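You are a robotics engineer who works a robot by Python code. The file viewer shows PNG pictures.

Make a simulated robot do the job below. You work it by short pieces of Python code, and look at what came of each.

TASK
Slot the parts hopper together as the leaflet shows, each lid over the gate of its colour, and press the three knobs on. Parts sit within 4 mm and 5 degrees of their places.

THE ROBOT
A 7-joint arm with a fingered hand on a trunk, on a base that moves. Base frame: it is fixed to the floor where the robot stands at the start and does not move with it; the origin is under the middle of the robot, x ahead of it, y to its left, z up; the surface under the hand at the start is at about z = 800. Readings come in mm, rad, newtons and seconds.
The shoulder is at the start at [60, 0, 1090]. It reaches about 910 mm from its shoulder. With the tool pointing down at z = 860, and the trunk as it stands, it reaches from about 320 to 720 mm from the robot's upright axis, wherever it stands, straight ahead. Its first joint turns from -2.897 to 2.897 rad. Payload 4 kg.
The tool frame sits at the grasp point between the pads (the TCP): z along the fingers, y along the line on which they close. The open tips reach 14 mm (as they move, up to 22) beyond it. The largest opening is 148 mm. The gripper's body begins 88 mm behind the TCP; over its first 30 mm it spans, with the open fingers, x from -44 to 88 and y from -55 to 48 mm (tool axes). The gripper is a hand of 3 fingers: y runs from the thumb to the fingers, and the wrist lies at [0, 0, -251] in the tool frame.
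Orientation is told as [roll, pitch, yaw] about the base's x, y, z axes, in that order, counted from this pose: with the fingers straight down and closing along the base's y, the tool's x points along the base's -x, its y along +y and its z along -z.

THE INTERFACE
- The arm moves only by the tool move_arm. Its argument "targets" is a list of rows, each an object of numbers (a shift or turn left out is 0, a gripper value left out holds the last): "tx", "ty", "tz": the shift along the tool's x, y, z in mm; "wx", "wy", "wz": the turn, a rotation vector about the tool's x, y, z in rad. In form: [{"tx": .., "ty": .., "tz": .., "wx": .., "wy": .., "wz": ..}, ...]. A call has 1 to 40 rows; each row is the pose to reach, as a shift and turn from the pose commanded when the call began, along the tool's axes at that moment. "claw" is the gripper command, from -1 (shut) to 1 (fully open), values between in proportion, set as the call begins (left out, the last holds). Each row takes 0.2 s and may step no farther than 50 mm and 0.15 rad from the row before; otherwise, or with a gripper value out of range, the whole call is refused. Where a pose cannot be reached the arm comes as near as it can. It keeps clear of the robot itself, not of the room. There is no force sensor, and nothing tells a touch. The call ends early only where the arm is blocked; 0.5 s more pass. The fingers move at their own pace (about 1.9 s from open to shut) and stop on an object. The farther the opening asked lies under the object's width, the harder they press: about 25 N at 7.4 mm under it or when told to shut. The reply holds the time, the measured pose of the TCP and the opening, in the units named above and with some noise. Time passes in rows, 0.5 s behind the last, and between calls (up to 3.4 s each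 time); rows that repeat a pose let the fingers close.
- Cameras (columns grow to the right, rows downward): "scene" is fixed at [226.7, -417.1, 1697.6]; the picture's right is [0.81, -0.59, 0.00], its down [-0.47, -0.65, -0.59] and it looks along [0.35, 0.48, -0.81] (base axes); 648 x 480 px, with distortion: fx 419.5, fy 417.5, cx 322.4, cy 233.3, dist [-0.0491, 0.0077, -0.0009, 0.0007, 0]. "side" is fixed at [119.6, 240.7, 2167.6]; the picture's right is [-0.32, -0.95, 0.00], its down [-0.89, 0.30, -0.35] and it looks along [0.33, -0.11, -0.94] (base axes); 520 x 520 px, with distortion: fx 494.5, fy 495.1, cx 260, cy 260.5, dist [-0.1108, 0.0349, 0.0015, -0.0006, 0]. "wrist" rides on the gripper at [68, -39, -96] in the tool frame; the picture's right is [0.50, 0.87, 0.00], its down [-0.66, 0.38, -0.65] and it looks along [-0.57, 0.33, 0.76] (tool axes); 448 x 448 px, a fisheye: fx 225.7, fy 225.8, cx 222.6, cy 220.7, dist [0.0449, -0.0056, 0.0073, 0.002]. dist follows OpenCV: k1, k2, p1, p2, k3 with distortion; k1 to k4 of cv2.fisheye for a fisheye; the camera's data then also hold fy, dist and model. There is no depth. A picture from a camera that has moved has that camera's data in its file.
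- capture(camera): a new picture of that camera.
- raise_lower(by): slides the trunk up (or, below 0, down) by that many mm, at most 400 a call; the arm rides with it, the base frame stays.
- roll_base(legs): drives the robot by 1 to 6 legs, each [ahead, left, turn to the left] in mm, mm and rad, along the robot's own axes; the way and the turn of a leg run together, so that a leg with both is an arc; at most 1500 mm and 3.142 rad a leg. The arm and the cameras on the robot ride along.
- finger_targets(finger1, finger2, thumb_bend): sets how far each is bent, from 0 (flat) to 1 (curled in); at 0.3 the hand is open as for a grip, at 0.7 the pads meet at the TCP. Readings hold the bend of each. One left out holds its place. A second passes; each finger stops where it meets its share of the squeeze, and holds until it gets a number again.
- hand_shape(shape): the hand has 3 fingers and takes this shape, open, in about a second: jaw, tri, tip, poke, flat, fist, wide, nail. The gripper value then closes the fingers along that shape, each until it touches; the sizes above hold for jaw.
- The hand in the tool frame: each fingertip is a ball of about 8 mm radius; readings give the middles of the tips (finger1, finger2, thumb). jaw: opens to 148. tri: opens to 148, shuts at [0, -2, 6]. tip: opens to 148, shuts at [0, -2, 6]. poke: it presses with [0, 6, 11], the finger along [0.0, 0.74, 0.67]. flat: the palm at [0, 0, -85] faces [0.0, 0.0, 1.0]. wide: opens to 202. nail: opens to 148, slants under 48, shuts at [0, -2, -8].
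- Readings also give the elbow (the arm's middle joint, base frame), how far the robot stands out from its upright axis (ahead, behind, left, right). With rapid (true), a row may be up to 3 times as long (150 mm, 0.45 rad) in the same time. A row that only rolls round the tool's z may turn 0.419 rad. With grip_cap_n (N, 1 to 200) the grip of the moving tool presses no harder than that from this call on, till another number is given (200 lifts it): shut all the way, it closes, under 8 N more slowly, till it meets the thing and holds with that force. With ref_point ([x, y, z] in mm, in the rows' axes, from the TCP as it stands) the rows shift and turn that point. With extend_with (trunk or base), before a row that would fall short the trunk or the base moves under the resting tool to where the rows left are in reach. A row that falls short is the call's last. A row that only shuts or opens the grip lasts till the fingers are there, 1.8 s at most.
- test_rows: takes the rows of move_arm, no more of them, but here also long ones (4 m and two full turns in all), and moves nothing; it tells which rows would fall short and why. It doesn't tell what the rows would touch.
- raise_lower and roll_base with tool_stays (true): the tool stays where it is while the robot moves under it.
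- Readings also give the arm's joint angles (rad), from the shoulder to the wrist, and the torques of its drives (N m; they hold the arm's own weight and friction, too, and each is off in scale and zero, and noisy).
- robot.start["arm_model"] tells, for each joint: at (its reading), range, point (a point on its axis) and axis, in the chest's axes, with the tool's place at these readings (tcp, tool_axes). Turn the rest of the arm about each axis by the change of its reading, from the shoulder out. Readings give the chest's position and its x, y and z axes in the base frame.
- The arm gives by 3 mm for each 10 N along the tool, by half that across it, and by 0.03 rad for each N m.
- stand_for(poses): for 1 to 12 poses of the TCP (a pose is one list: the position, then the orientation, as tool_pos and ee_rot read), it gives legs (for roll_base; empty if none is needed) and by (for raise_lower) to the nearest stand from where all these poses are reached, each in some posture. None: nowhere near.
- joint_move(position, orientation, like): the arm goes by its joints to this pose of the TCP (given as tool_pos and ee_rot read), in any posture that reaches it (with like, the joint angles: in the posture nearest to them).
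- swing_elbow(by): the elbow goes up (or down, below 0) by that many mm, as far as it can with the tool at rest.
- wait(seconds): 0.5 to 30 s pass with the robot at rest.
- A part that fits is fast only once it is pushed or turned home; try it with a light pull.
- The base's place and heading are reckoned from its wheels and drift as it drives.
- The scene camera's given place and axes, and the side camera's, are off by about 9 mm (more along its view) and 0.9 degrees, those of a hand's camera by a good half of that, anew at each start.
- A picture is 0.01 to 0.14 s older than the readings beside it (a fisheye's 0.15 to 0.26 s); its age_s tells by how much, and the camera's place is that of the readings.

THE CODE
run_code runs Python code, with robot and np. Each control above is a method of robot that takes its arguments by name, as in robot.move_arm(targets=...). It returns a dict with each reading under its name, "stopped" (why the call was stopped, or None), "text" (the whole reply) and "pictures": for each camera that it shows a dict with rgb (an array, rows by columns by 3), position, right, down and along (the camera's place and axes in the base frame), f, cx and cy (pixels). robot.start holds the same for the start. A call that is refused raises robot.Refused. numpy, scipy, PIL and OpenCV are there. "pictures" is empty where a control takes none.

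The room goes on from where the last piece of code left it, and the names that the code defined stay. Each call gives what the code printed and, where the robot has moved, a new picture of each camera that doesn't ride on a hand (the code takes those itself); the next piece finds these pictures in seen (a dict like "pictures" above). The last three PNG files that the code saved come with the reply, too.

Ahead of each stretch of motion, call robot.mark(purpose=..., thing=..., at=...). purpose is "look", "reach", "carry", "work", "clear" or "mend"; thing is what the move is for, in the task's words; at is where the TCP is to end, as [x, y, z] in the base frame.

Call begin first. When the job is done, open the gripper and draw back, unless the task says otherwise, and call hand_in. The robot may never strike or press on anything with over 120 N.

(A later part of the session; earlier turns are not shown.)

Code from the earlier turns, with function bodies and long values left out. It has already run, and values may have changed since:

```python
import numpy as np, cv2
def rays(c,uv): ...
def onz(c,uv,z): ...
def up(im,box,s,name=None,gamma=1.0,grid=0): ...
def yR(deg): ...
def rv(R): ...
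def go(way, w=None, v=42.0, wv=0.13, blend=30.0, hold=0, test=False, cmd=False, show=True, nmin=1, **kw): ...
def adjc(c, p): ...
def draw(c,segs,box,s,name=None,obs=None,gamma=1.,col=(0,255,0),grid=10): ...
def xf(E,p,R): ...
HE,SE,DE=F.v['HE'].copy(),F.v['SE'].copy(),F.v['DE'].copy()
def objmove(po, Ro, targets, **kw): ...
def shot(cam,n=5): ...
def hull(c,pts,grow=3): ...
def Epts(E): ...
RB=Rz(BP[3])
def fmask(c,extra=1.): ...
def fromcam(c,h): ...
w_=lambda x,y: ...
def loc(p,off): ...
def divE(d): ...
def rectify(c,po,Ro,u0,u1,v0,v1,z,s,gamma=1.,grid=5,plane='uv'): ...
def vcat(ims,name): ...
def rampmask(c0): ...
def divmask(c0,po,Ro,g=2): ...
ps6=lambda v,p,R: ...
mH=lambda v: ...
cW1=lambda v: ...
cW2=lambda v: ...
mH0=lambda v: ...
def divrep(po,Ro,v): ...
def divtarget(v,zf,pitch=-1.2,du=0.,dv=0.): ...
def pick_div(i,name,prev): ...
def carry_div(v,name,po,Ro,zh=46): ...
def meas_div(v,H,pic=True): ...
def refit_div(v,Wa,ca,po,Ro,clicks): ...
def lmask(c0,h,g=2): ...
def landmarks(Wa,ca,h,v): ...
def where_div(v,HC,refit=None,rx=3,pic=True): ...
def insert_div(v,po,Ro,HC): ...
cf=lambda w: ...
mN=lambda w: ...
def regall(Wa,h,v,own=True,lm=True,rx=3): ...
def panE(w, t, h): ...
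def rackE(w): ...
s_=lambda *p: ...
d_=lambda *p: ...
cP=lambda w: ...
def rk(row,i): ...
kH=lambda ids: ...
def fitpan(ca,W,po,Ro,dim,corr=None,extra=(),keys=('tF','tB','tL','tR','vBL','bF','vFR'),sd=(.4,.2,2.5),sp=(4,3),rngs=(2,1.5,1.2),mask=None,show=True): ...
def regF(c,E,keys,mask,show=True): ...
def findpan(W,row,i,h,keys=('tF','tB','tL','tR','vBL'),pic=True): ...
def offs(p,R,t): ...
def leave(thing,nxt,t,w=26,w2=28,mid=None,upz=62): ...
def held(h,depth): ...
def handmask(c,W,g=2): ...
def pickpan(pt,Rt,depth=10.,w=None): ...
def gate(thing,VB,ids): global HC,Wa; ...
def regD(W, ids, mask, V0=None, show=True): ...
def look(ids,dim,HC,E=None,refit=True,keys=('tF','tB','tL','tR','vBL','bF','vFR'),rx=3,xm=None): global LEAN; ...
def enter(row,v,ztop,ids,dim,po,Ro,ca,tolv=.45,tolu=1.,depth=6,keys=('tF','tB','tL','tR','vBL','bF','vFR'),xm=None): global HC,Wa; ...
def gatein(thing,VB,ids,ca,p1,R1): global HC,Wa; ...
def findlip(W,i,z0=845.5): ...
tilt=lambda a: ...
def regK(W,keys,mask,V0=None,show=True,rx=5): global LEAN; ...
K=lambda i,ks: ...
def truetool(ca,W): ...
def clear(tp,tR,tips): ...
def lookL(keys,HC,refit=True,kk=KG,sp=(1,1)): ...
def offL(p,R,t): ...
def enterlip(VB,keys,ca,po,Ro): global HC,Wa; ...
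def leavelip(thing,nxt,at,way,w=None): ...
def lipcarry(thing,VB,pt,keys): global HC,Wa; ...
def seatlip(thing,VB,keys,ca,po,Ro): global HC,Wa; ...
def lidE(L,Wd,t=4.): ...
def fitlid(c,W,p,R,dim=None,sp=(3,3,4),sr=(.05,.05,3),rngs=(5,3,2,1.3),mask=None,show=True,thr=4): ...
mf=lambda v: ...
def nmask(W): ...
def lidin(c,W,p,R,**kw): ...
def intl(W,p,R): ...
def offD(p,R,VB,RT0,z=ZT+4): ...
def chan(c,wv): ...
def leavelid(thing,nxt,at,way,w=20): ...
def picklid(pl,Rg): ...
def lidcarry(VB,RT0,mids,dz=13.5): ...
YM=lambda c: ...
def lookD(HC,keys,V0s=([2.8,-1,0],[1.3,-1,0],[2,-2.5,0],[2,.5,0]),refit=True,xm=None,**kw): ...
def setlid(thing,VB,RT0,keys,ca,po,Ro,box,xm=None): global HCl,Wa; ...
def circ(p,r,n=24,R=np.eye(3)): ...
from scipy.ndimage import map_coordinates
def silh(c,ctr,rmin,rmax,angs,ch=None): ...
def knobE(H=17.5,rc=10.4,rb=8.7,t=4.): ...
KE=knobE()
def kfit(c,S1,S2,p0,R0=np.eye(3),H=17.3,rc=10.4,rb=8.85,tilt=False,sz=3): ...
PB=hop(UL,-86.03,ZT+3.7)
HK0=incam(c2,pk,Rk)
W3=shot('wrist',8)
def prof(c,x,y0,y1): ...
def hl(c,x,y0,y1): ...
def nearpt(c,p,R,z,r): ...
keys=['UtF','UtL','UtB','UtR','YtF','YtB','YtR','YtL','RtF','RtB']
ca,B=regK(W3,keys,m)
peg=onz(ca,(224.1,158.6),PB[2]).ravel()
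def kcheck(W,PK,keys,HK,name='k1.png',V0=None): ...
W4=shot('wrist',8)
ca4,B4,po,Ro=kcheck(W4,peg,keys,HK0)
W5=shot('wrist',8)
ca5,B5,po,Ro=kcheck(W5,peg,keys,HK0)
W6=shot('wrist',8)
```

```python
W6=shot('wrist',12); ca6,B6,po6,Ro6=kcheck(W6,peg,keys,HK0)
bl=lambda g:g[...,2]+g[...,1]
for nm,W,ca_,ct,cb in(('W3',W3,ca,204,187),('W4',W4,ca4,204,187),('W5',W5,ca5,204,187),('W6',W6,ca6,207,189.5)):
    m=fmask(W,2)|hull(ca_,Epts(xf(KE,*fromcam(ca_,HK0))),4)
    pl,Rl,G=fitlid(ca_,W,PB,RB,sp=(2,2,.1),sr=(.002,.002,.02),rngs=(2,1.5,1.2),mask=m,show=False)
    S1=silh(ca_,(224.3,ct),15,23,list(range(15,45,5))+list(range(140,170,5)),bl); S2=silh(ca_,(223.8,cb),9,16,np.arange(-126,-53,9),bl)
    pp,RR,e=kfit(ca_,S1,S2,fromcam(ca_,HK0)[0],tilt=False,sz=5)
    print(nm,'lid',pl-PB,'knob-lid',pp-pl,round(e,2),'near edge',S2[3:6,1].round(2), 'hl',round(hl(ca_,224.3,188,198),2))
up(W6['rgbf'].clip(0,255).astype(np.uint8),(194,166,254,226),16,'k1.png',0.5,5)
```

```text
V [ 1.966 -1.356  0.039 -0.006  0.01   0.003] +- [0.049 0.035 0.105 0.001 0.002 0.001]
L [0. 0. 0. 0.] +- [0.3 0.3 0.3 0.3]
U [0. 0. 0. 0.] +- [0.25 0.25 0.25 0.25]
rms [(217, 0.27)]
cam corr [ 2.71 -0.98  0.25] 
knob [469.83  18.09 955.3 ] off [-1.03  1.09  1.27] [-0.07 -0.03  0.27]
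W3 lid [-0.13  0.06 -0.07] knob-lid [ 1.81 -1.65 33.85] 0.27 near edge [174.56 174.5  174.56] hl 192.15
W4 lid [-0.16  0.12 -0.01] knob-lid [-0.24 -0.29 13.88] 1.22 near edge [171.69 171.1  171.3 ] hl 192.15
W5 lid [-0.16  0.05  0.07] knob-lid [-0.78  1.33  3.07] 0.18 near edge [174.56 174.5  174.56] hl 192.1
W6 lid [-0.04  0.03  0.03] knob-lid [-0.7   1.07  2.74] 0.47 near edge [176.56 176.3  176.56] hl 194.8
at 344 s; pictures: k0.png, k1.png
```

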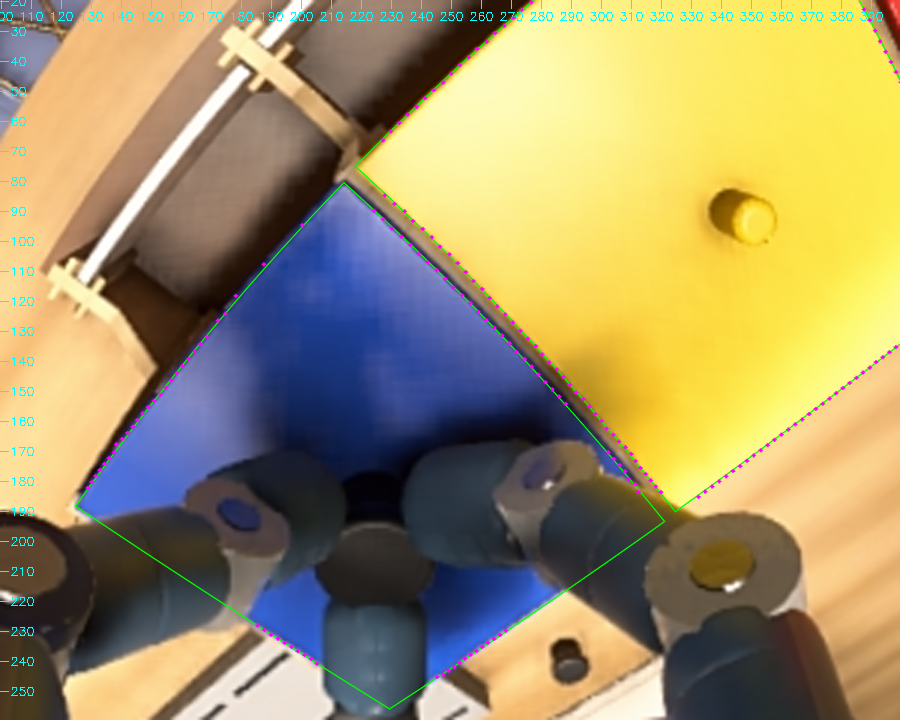

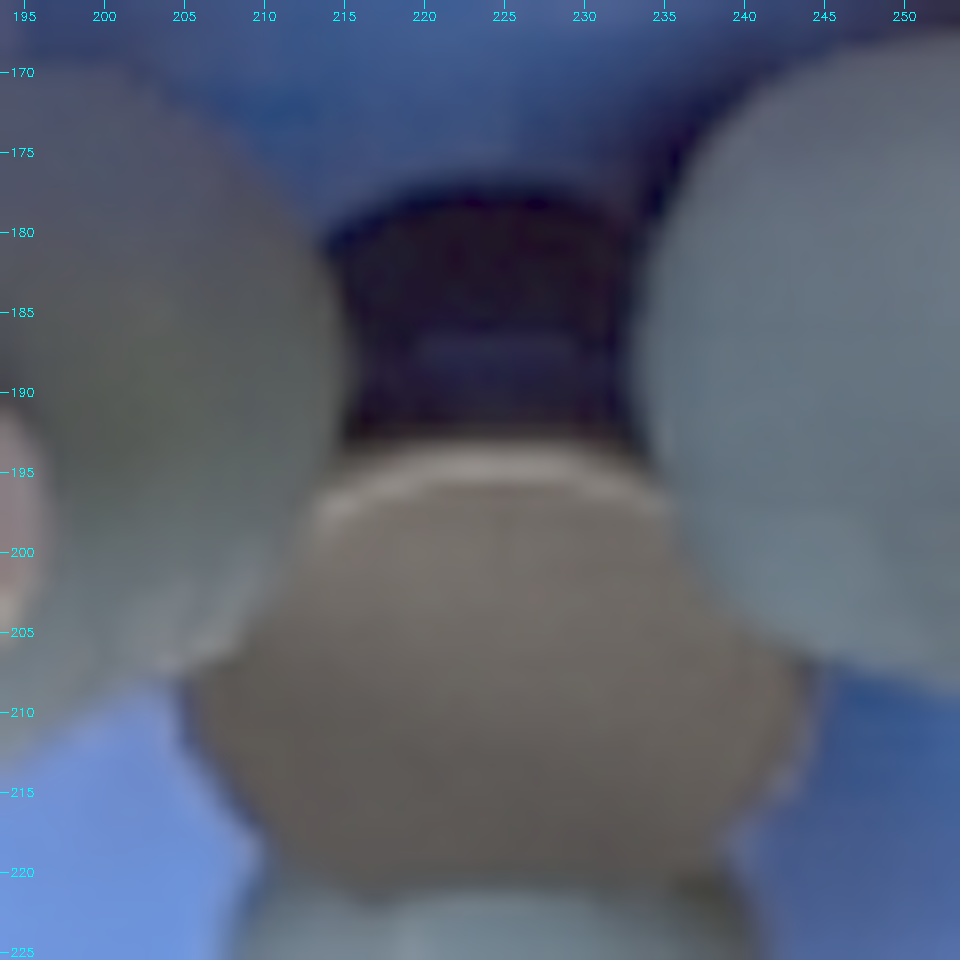

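```python
objmove(po6,Ro6,[(po6+[0,0,-6.],Ro6)],v=3,blend=0,hold=3)
def kmeas(W,PK,keys,HK,ct=207,cb=189.5,ch=bl,name='k1.png'):
    c=adjc(W,HE); m=fmask(W,2)|hull(c,Epts(xf(KE,*fromcam(c,HK))),5)
    ca_,B=regK(W,keys,m,show=False); B.pic([0],(100,20,400,260),3,'k0.png')
    pl,Rl,G=fitlid(ca_,W,PK,RB,sp=(2,2,.1),sr=(.002,.002,.02),rngs=(2,1.5,1.2),mask=m,show=False)
    S1=silh(ca_,(224.3,ct),15,23,list(range(15,45,5))+list(range(140,170,5)),ch); S2=silh(ca_,(223.8,cb),9,16,np.arange(-126,-53,9),ch)
    pp,RR,e=kfit(ca_,S1,S2,fromcam(ca_,HK)[0],tilt=False,sz=5)
    ray=pp-ca_['position']; t=-((pp-pl)[:2]@ray[:2])/(ray[:2]@ray[:2])
    print('tool',truetool(ca_,W)[0],'lid',pl-PK,'knob-lid',pp-pl,round(e,2),'concentric',pp+t*ray-pl,'near edge',S2[3:6,1].round(2),'hl',round(hl(ca_,224.3,ct-18,ct-7),2))
    draw(ca_,list(xf(KE,pl,np.eye(3)).values()),(194,166,254,230),14,name,gamma=.6)
    return ca_,pp,pl
_=kmeas(W6,PB,keys,HK0)
W7=shot('wrist',12); ca7,pp,pl=kmeas(W7,PB,keys,HK0,208,190.5)
```

```text
t 345.0 p [466.66  18.29 969.33] rpy [  0.47  -0.18 -75.06] w 22.3 tips [[13.3, 7.3, 3.4], [-14.3, 8.0, 4.2], [0.3, -14.5, 4.0]] 
  q [-0.515, 0.476, -0.508, 2.007, 0.339, 0.733, -0.463] tq [0.51, -0.55, 0.33, 2.02, 0.07, -0.45, -0.03] base [-0.1, -18.9, 0.002] chest z 1149.7  
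tool [470.11  18.1  970.57] lid [-0.04  0.03  0.03] knob-lid [-0.7   1.07  2.74] 0.47 concentric [0.19 0.2  0.87] near edge [176.56 176.3  176.56] hl 194.8
tool [470.14  18.16 969.55] lid [-0.37  0.11  0.14] knob-lid [-0.32  1.    2.58] 0.87 concentric [0.35 0.36 1.21] near edge [177.26 176.9  177.36] hl 195.95
at 345 s; pictures: scene, side, k0.png, k1.png
```

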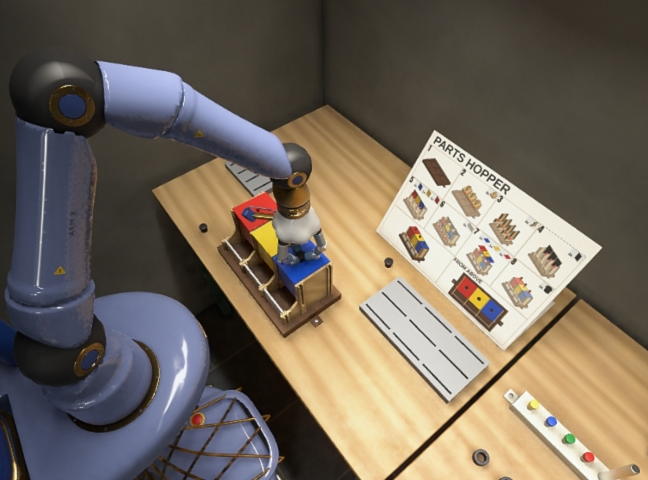

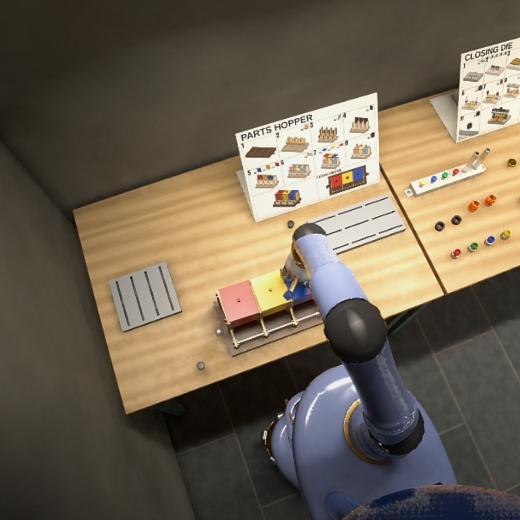

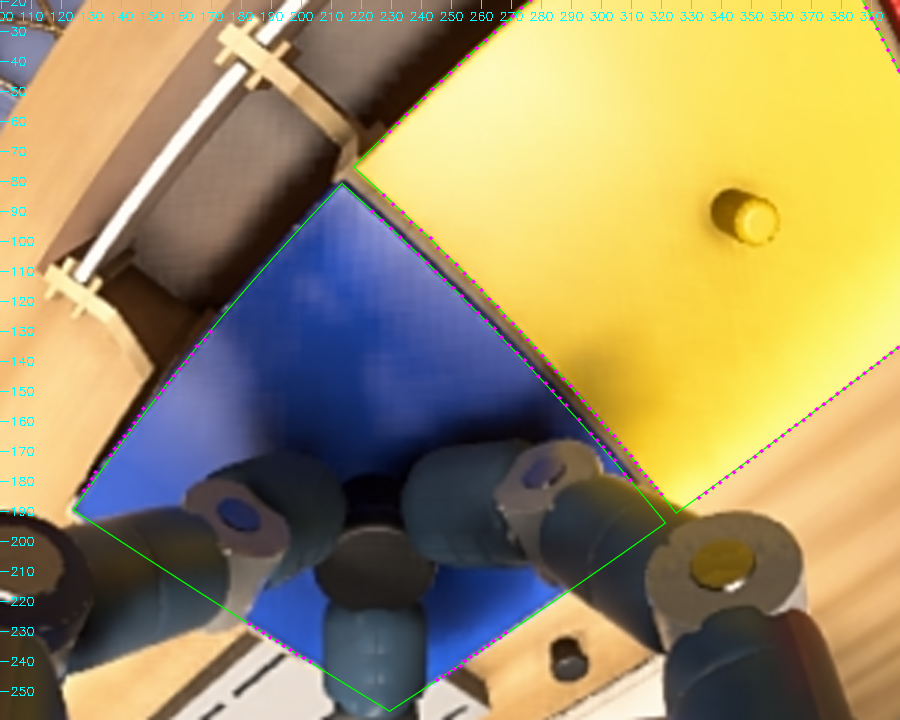

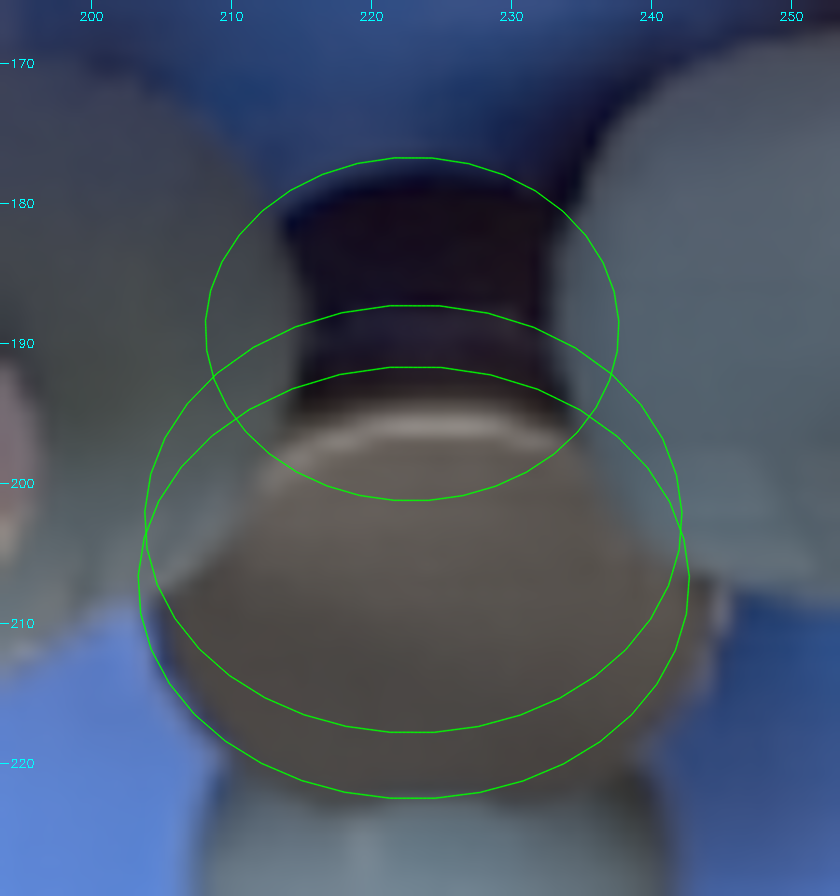

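```python
objmove(pp,np.eye(3),[(pp+[0,0,17.5],np.eye(3))],v=6,blend=0,hold=3)
W8=shot('wrist',12); ca8,pp8,pl8=kmeas(W8,PB,keys,HK0,204,187)
c=adjc(W8,HE); m=fmask(W8,2)|hull(c,Epts(xf(KE,*fromcam(c,HK0))),5)
cay,B=regK(W8,['YtF','YtB','YtR','YtL','RtF','RtB','RtR'],m,V0=B6.v['V'])
pl,Rl,G=fitlid(cay,W8,PB,RB,sp=(1,1,3),sr=(.02,.02,.02),rngs=(3,2,1.2),mask=m); print(pl-PB); G.pic([0],(100,20,400,260),3,'k2.png')
```

```text
t 346.7 p [467.43  17.66 975.33] rpy [  0.06  -0.07 -75.07] w 20.8 tips [[13.3, 7.3, 3.4], [-15.1, 7.6, 5.3], [-0.4, -17.0, 4.5]] 
  q [-0.52, 0.463, -0.513, 2.002, 0.325, 0.754, -0.452] tq [0.15, -13.09, -1.94, -5.12, 0.01, -0.01, -0.01] base [-0.1, -18.9, 0.002] chest z 1149.3  
tool [470.56  17.47 973.05] lid [0.35 0.33 0.15] knob-lid [-1.37  0.67  4.39] 0.2 concentric [-0.32 -0.33  2.1 ] near edge [174.65 174.5  174.65] hl 193.0
V [ 1.062 -1.716  2.224 -0.     0.007  0.003] +- [0.504 0.134 0.448 0.003 0.004 0.003]
L [0. 0. 0. 0.] +- [0.3 0.3 0.3 0.3]
U [0. 0. 0. 0.] +- [0.25 0.25 0.25 0.25]
rms [(102, 0.18)]
P [-1.9    1.411  5.244 -0.001 -0.001 -0.004] +- [0.055 0.039 0.166 0.02  0.02  0.019]
rms [(78, 0.29)]
[-1.94  1.36  5.24]
at 347 s; pictures: scene, side, k0.png, k1.png, k2.png
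```

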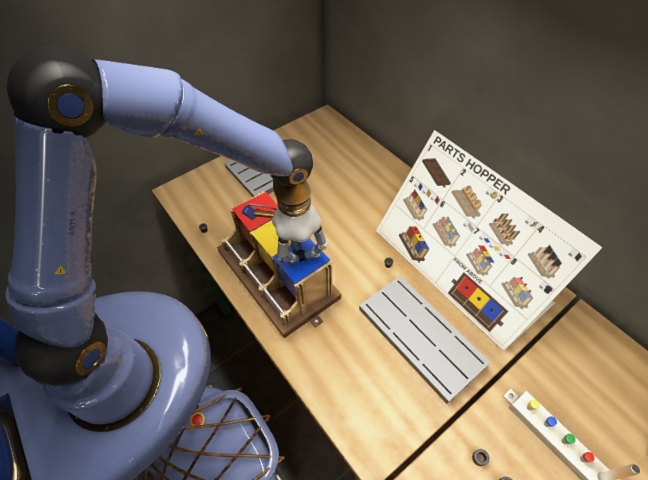

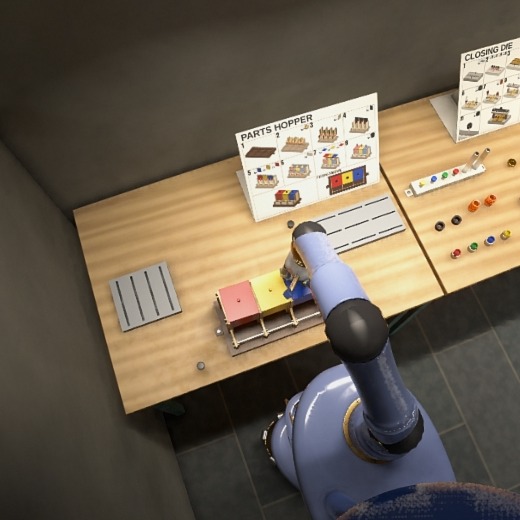

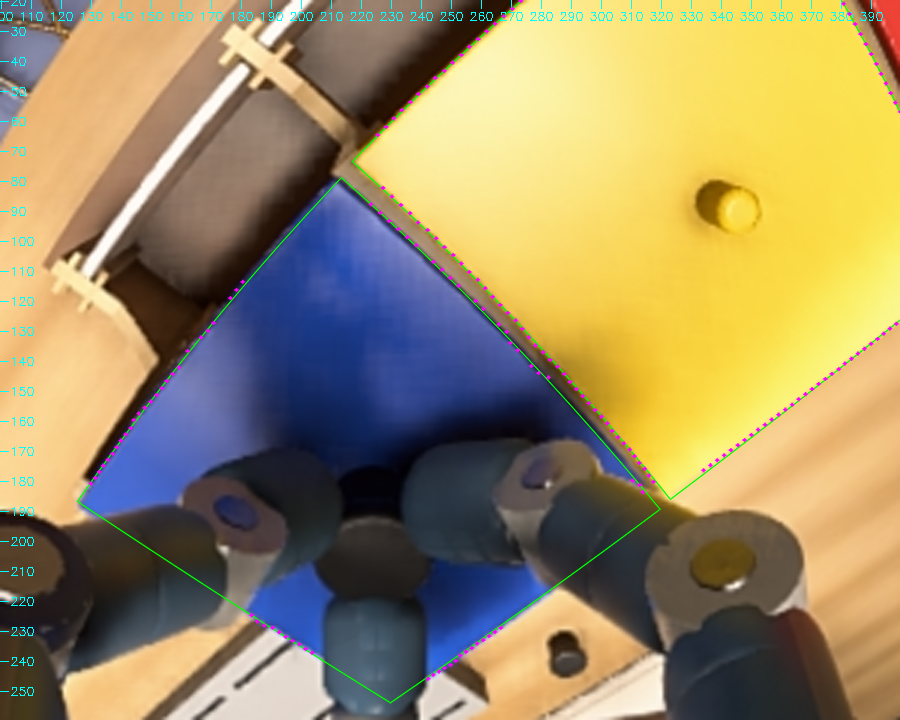

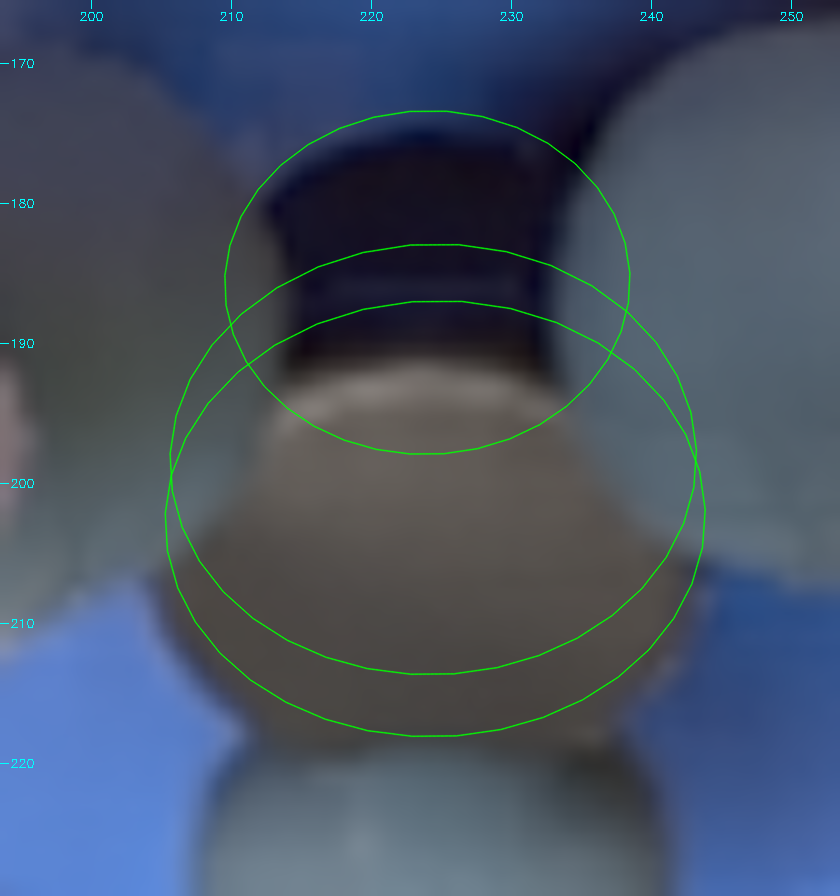

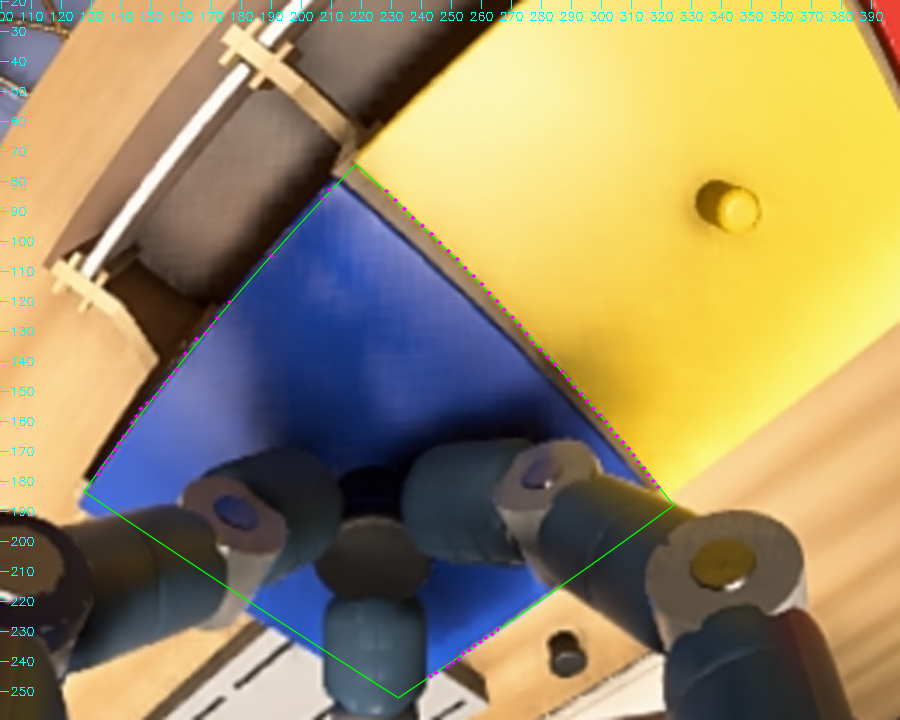

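```python
def edgeprof(W,a,b,t,rng=5,ch=lambda g:g[...,2]-g[...,0]):
    a=np.array(a,float); b=np.array(b,float); d=(b-a)/np.linalg.norm(b-a); n=np.array([-d[1],d[0]])
    s=np.arange(-rng,rng,.05); g=ch(W['rgbf'].astype(float)); f=0
    for u in np.linspace(0,1,12):
        P=a+u*(b-a)+s[:,None]*n; f=f+map_coordinates(g,[P[:,1],P[:,0]],order=3)
    dd=np.abs(np.gradient(f)); return round(float(s[dd.argmax()]),2)
L={'blueR':((130,190),(160,210)),'blueR2':((185,227),(205,240)),'blueB':((245,245),(268,230)),'blueF':((135,172),(150,150)),'yelB':((335,178),(360,159)),'yelF':((225,68),(250,45))}
for k,(a,b) in L.items():
    print(k,[edgeprof(W,a,b,0,ch=(lambda g:g[...,2]-g[...,0])) for W in(W5,W6,W7,W8)])
ims=[cv2.resize(W['rgbf'][55:115,180:250].clip(0,255).astype(np.uint8),None,fx=7,fy=7,interpolation=cv2.INTER_CUBIC) for W in(W5,W8)]
ims2=[cv2.resize(W['rgbf'][160:220,105:175].clip(0,255).astype(np.uint8),None,fx=7,fy=7,interpolation=cv2.INTER_CUBIC) for W in(W5,W8)]
from PIL import Image
Image.fromarray(np.vstack([np.hstack(ims),np.hstack(ims2)])).save('k0.png')
```

```text
blueR [-0.2, 1.75, 2.8, 0.55]
blueR2 [-1.15, 0.45, 1.35, -1.4]
blueB [-1.45, 0.25, 0.9, -1.4]
blueF [0.5, 1.05, 1.05, 0.95]
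yelB [2.85, 4.95, -2.75, -1.05]
yelF [-1.8, -1.15, -1.65, -3.65]
at 347 s; pictures: k0.png
```

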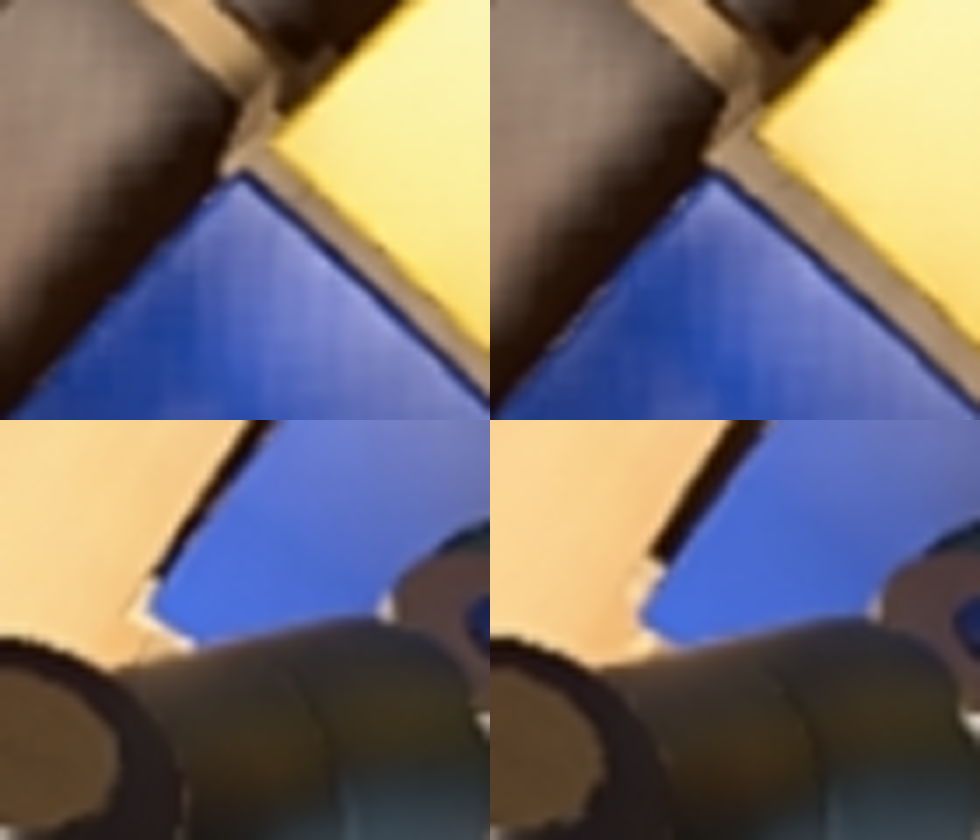

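```python
draw(ca,[],(240,200,310,260),12,'k0.png')
for z in(805,822.3): print(z,onz(ca,(286.3,226.5),z).ravel())
print(onz(ca,(260.5,239),823).ravel(),onz(ca,(260,232),805).ravel())
pB=np.array([683.5,-40.5,805]); draw(ca,list(xf(KE,pB,np.eye(3)).values()),(240,200,310,260),12,'k1.png')
```

```text
805 [693.77 -43.11 805.  ]
822.3 [677.73 -36.75 822.3 ]
[669.39 -86.83 823.  ] [670.43 -86.09 805.  ]
at 347 s; pictures: k0.png, k1.png
```

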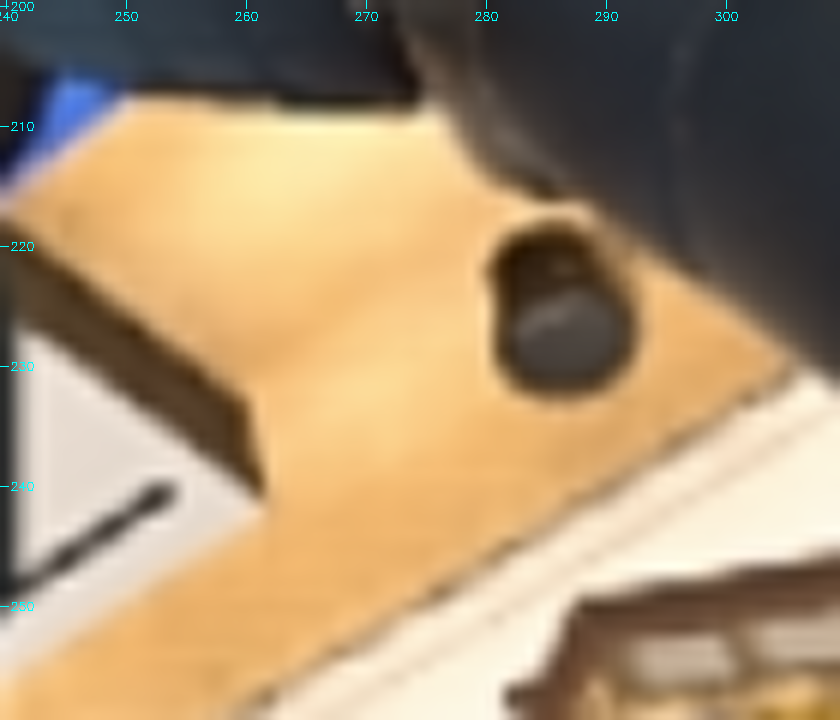

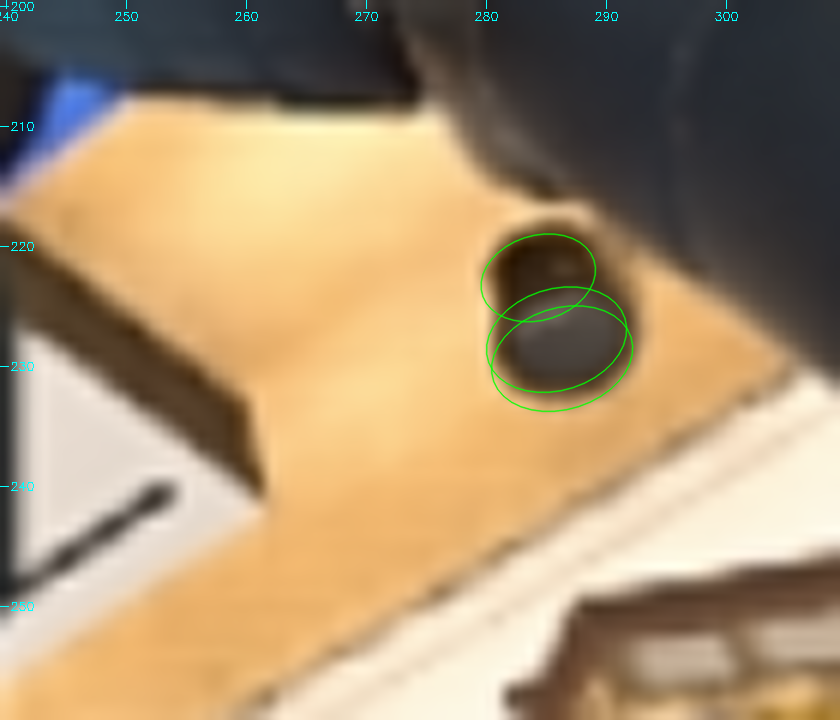

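```python
I3=np.eye(3)
objmove(pp8,I3,[(pp8+[0,0,-6.],I3)],v=3,blend=0,hold=1)
robot.mark(purpose='clear',thing='first knob',at=[470.,17.,1010.])
objmove(pp8,I3,[(pp8+[0,0,2.5],I3)],v=3,blend=0,hold=1,w=36.)
W9=shot('wrist',12); ca9,pp9,pl9=kmeas(W9,PB,keys,HK0,205,187)
```

```text
t 348.0 p [468.25  17.65 970.12] rpy [  0.26  -0.12 -74.89] w 21.6 tips [[13.3, 7.3, 3.4], [-14.3, 9.0, 4.0], [0.0, -14.3, 3.6]] 
  q [-0.515, 0.471, -0.508, 2.005, 0.33, 0.742, -0.457] tq [0.1, -10.56, -1.3, -2.89, -0.05, 0.07, 0.0] base [-0.1, -18.9, 0.002] chest z 1149.4  
t 348.9 p [468.25  17.76 969.8 ] rpy [  0.14  -0.08 -74.89] w 27.8 tips [[17.2, 9.3, 5.1], [-17.8, 10.4, 4.7], [0.4, -18.8, 4.5]] 
  q [-0.515, 0.471, -0.508, 2.005, 0.33, 0.744, -0.456] tq [0.57, -12.59, -1.61, -4.81, 0.06, 0.0, -0.04] base [-0.1, -18.9, 0.002] chest z 1149.2  
tool [470.4   18.19 971.38] lid [0.16 0.14 0.01] knob-lid [-0.81  1.26  2.96] 0.1 concentric [0.23 0.24 0.73] near edge [175.54 175.6  175.64] hl 193.5
at 349 s; pictures: scene, side, k0.png, k1.png
```

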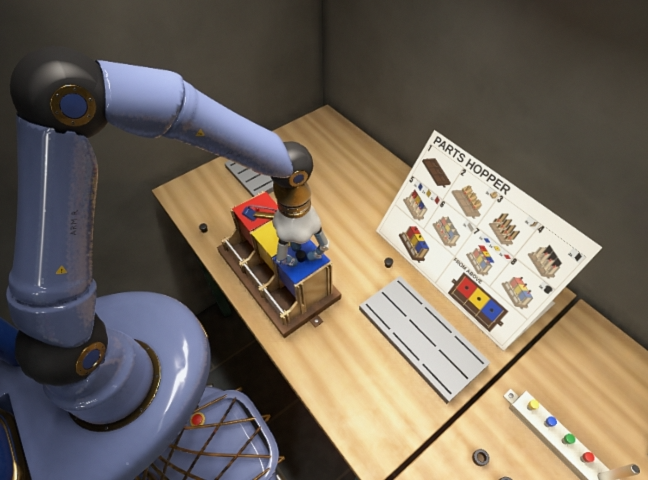

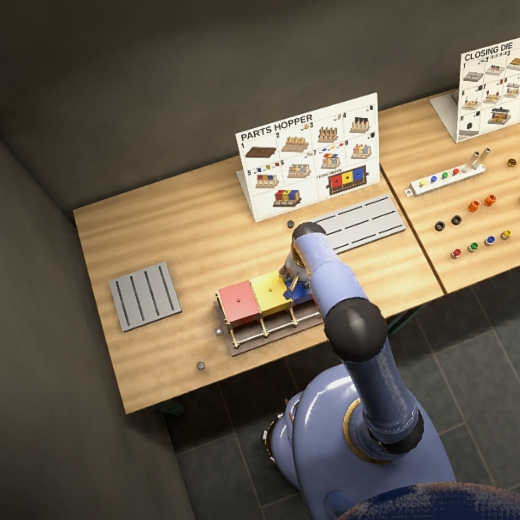

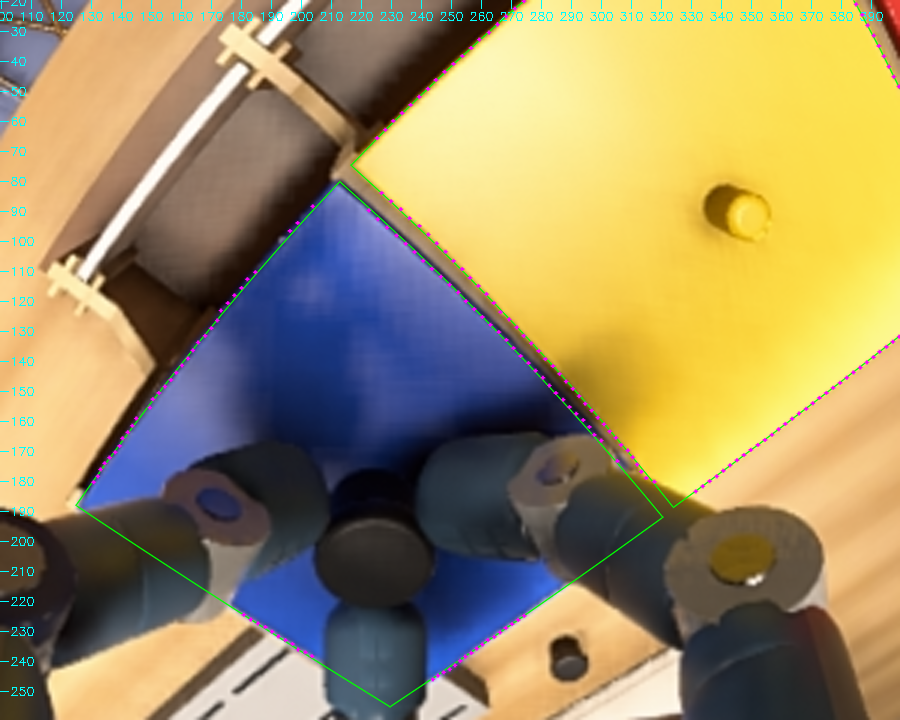

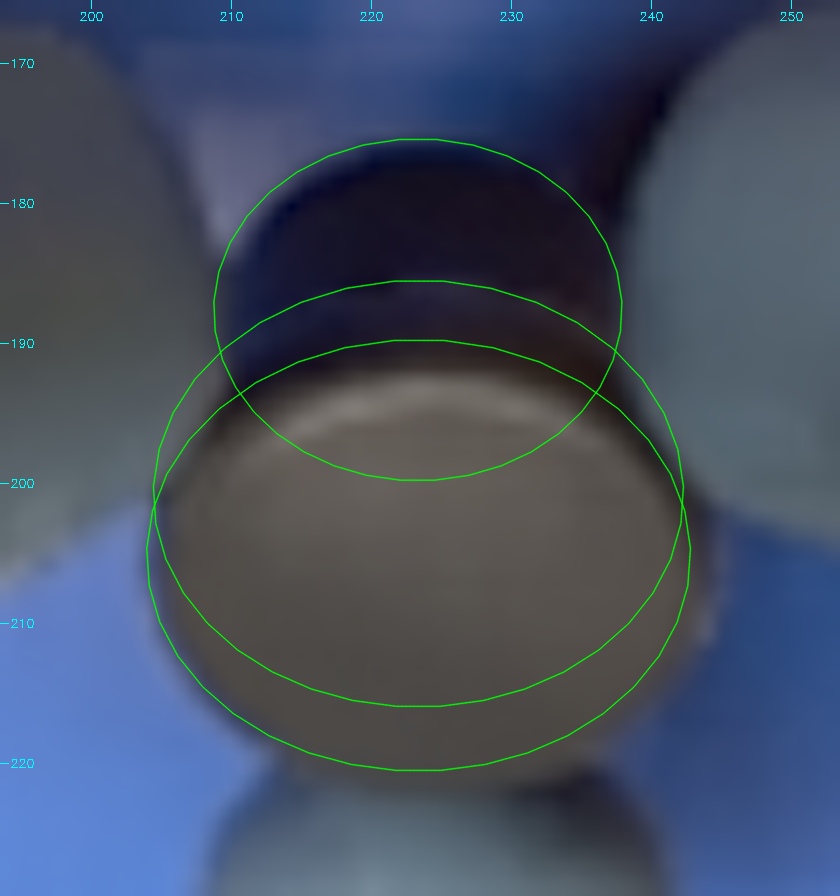

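```python
way=[(np.array([469,17,1015.]),yR(-76)),(np.array([610,-20,985.]),yR(-85)),(np.array([681,-37.5,900.]),yR(-90)),(np.array([681,-37.5,852.]),yR(-90))]
go(way,test=True)
print(go(way+[(np.array([681,-37.5,820.]),yR(-90))],test=True))
```

```text
11 every row is in reach
fingertips at the last pose, as now bent (base frame): [[693.0, -20.0, 848.0], [695.0, -59.0, 848.0], [661.0, -39.0, 848.0]]
12 every row is in reach
fingertips at the last pose, as now bent (base frame): [[693.0, -20.0, 816.0], [695.0, -59.0, 816.0], [661.0, -39.0, 816.0]]
None
at 349 s; pictures: scene, side
```

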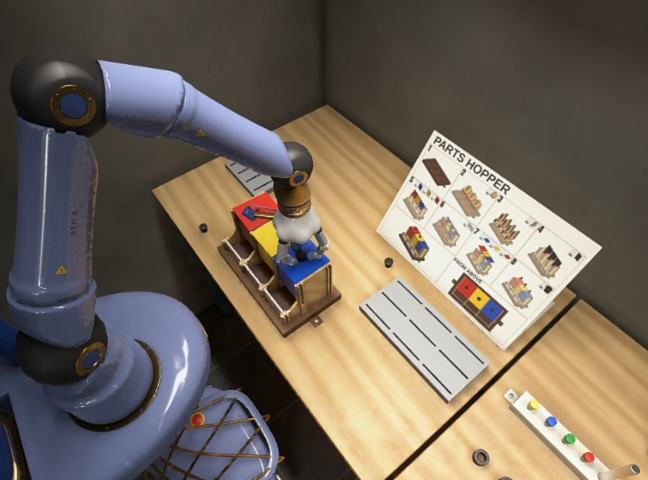

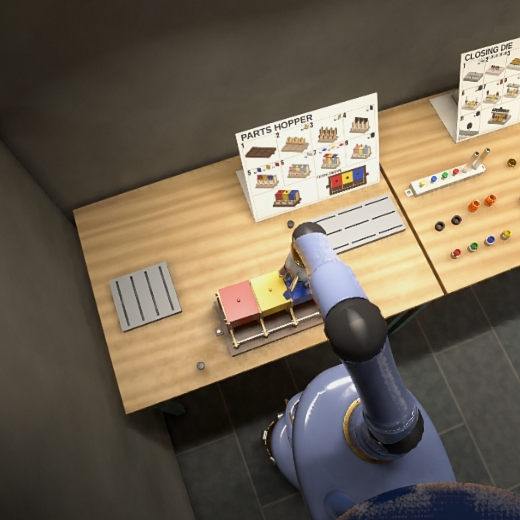

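```python
cs=adjc(seen['scene'],SE); cd=adjc(seen['side'],DE)
def tri2(ca_,ua,cb_,ub):
    A=np.zeros((3,3)); b=np.zeros(3)
    for c,u in((ca_,ua),(cb_,ub)):
        d=np.ravel(rays(c,u)); d=d/np.linalg.norm(d); M=np.eye(3)-np.outer(d,d); A+=M; b+=M@c['position']
    return np.linalg.solve(A,b)
t=tri2(cs,(436,129),cd,(236,132)); b=tri2(cs,(377,230),cd,(256,221)); print(t,b)
assert (t[0]-b[0])/(t[2]-b[2])>0.2 and b[0]>722
robot.mark(purpose='reach',thing='second knob',at=[682.,-38.,821.])
way=[(np.array([468.3,17.7,1020.]),yR(-76)),(np.array([610,-20,985.]),yR(-85)),(np.array([681,-37.5,900.]),yR(-90)),(np.array([681,-37.5,852.]),yR(-90))]
go(way,blend=25,hold=3)
Wb=shot('wrist',8); cb0=adjc(Wb,HE)
draw(cb0,list(xf(KE,np.array([682.5,-38.3,805]),I3).values()),(164,120,284,240),8,'k0.png')
```

```text
[ 879.58   57.57 1072.98] [728.78  54.28 813.61]
t 351.9 p [680.18 -37.24 853.61] rpy [  0.     0.24 -90.25] w 36.2 tips [[22.2, 12.0, 6.4], [-22.4, 12.6, 6.6], [0.4, -26.0, 6.0]] 
  q [-0.162, 1.23, -0.445, 0.929, 0.485, 1.07, -0.243] tq [-0.16, -22.95, -2.88, -5.7, 0.04, -0.02, 0.0] base [-0.1, -18.9, 0.002] chest z 1149.0
at 352 s; pictures: scene, side, k0.png
```

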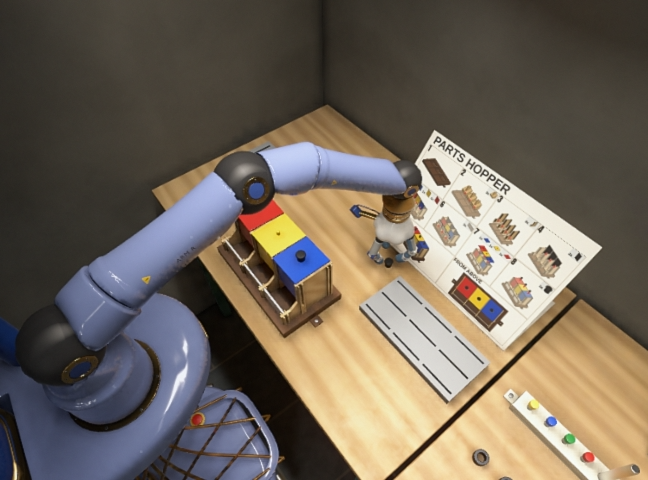

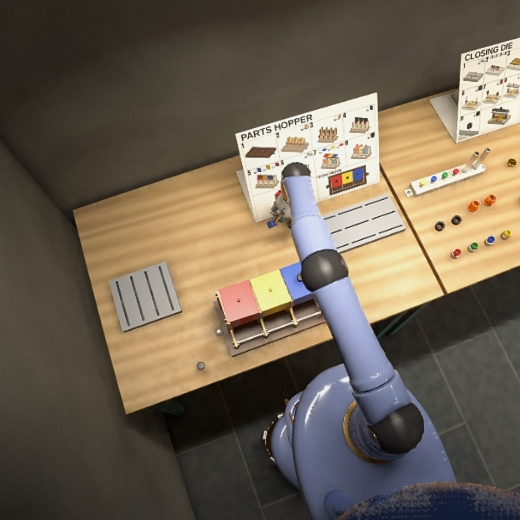

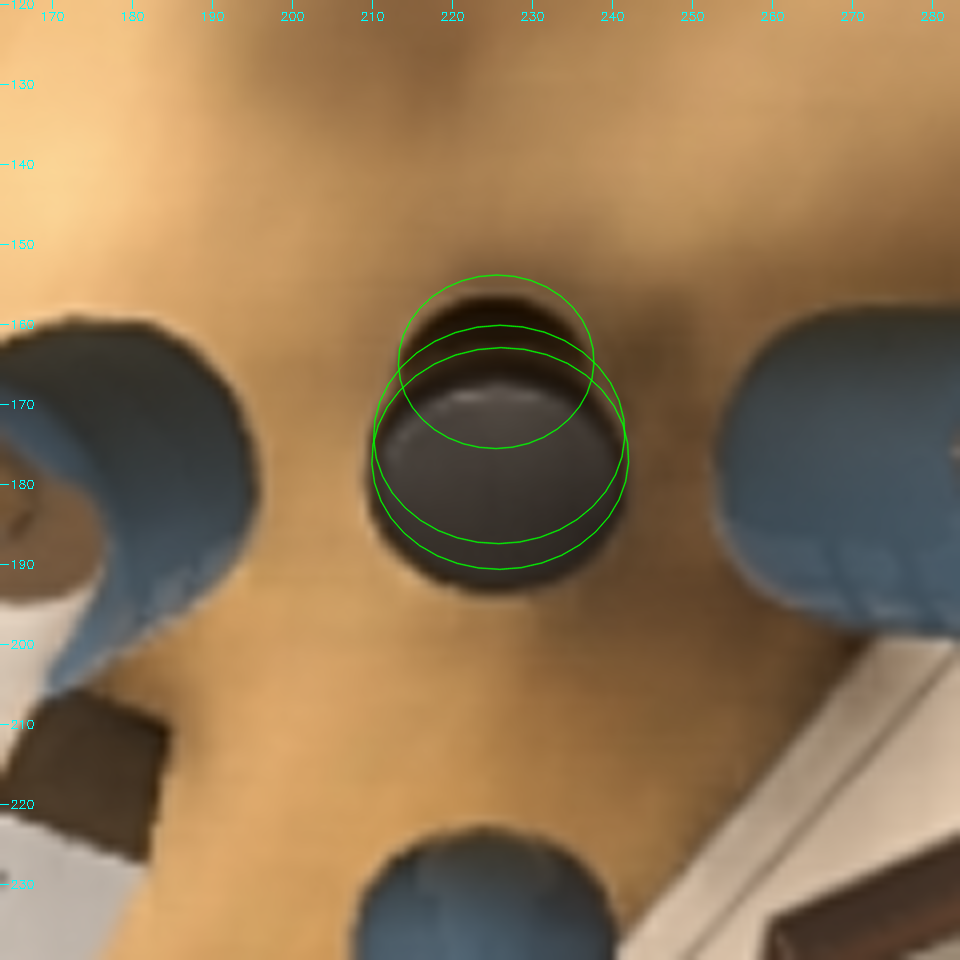

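```python
S1=silh(cb0,(225.5,179),11,20,np.arange(10,171,10)); S2=silh(cb0,(225.5,168),8,15,np.arange(-150,-29,10))
pb,Rb,e=kfit(cb0,S1,S2,np.array([683,-40,805.]),sz=1.5); print(pb,e,pb-Wb['tp'])
assert e<.3 and abs(pb[2]-805)<3.5
go([(pb+[0.1,0.3,16.5],yR(-90))],v=20,hold=3)
Wb1=shot('wrist',8); cb1=adjc(Wb1,HE)
S1=silh(cb1,(224,203),12,23,list(range(5,60,5))+list(range(125,180,5))); S2=silh(cb1,(223.8,186),9,16,np.arange(-140,-39,10))
pb1,Rb,e=kfit(cb1,S1,S2,pb,sz=3); print(pb1,e,'in tool',Wb1['tR'].T@(pb1-Wb1['tp']))
draw(cb1,list(xf(KE,pb1,I3).values()),(164,150,284,270),8,'k0.png')
```

```text
[682.81 -39.37 807.38] 0.1520755745864449 [  2.63  -2.13 -46.23]
t 353.0 p [682.06 -38.43 824.06] rpy [ -0.02   0.27 -90.15] w 36.2 tips [[22.2, 12.0, 6.4], [-22.4, 12.6, 6.6], [0.4, -26.0, 6.0]] 
  q [-0.164, 1.309, -0.482, 0.874, 0.545, 1.058, -0.258] tq [0.26, -23.21, -2.9, -5.2, -0.03, 0.03, 0.0] base [-0.1, -18.9, 0.002] chest z 1149.4  
[681.63 -39.22 807.35] 1.4168362397761145 in tool [-0.87 -0.42 16.71]
at 353 s; pictures: scene, side, k0.png
```

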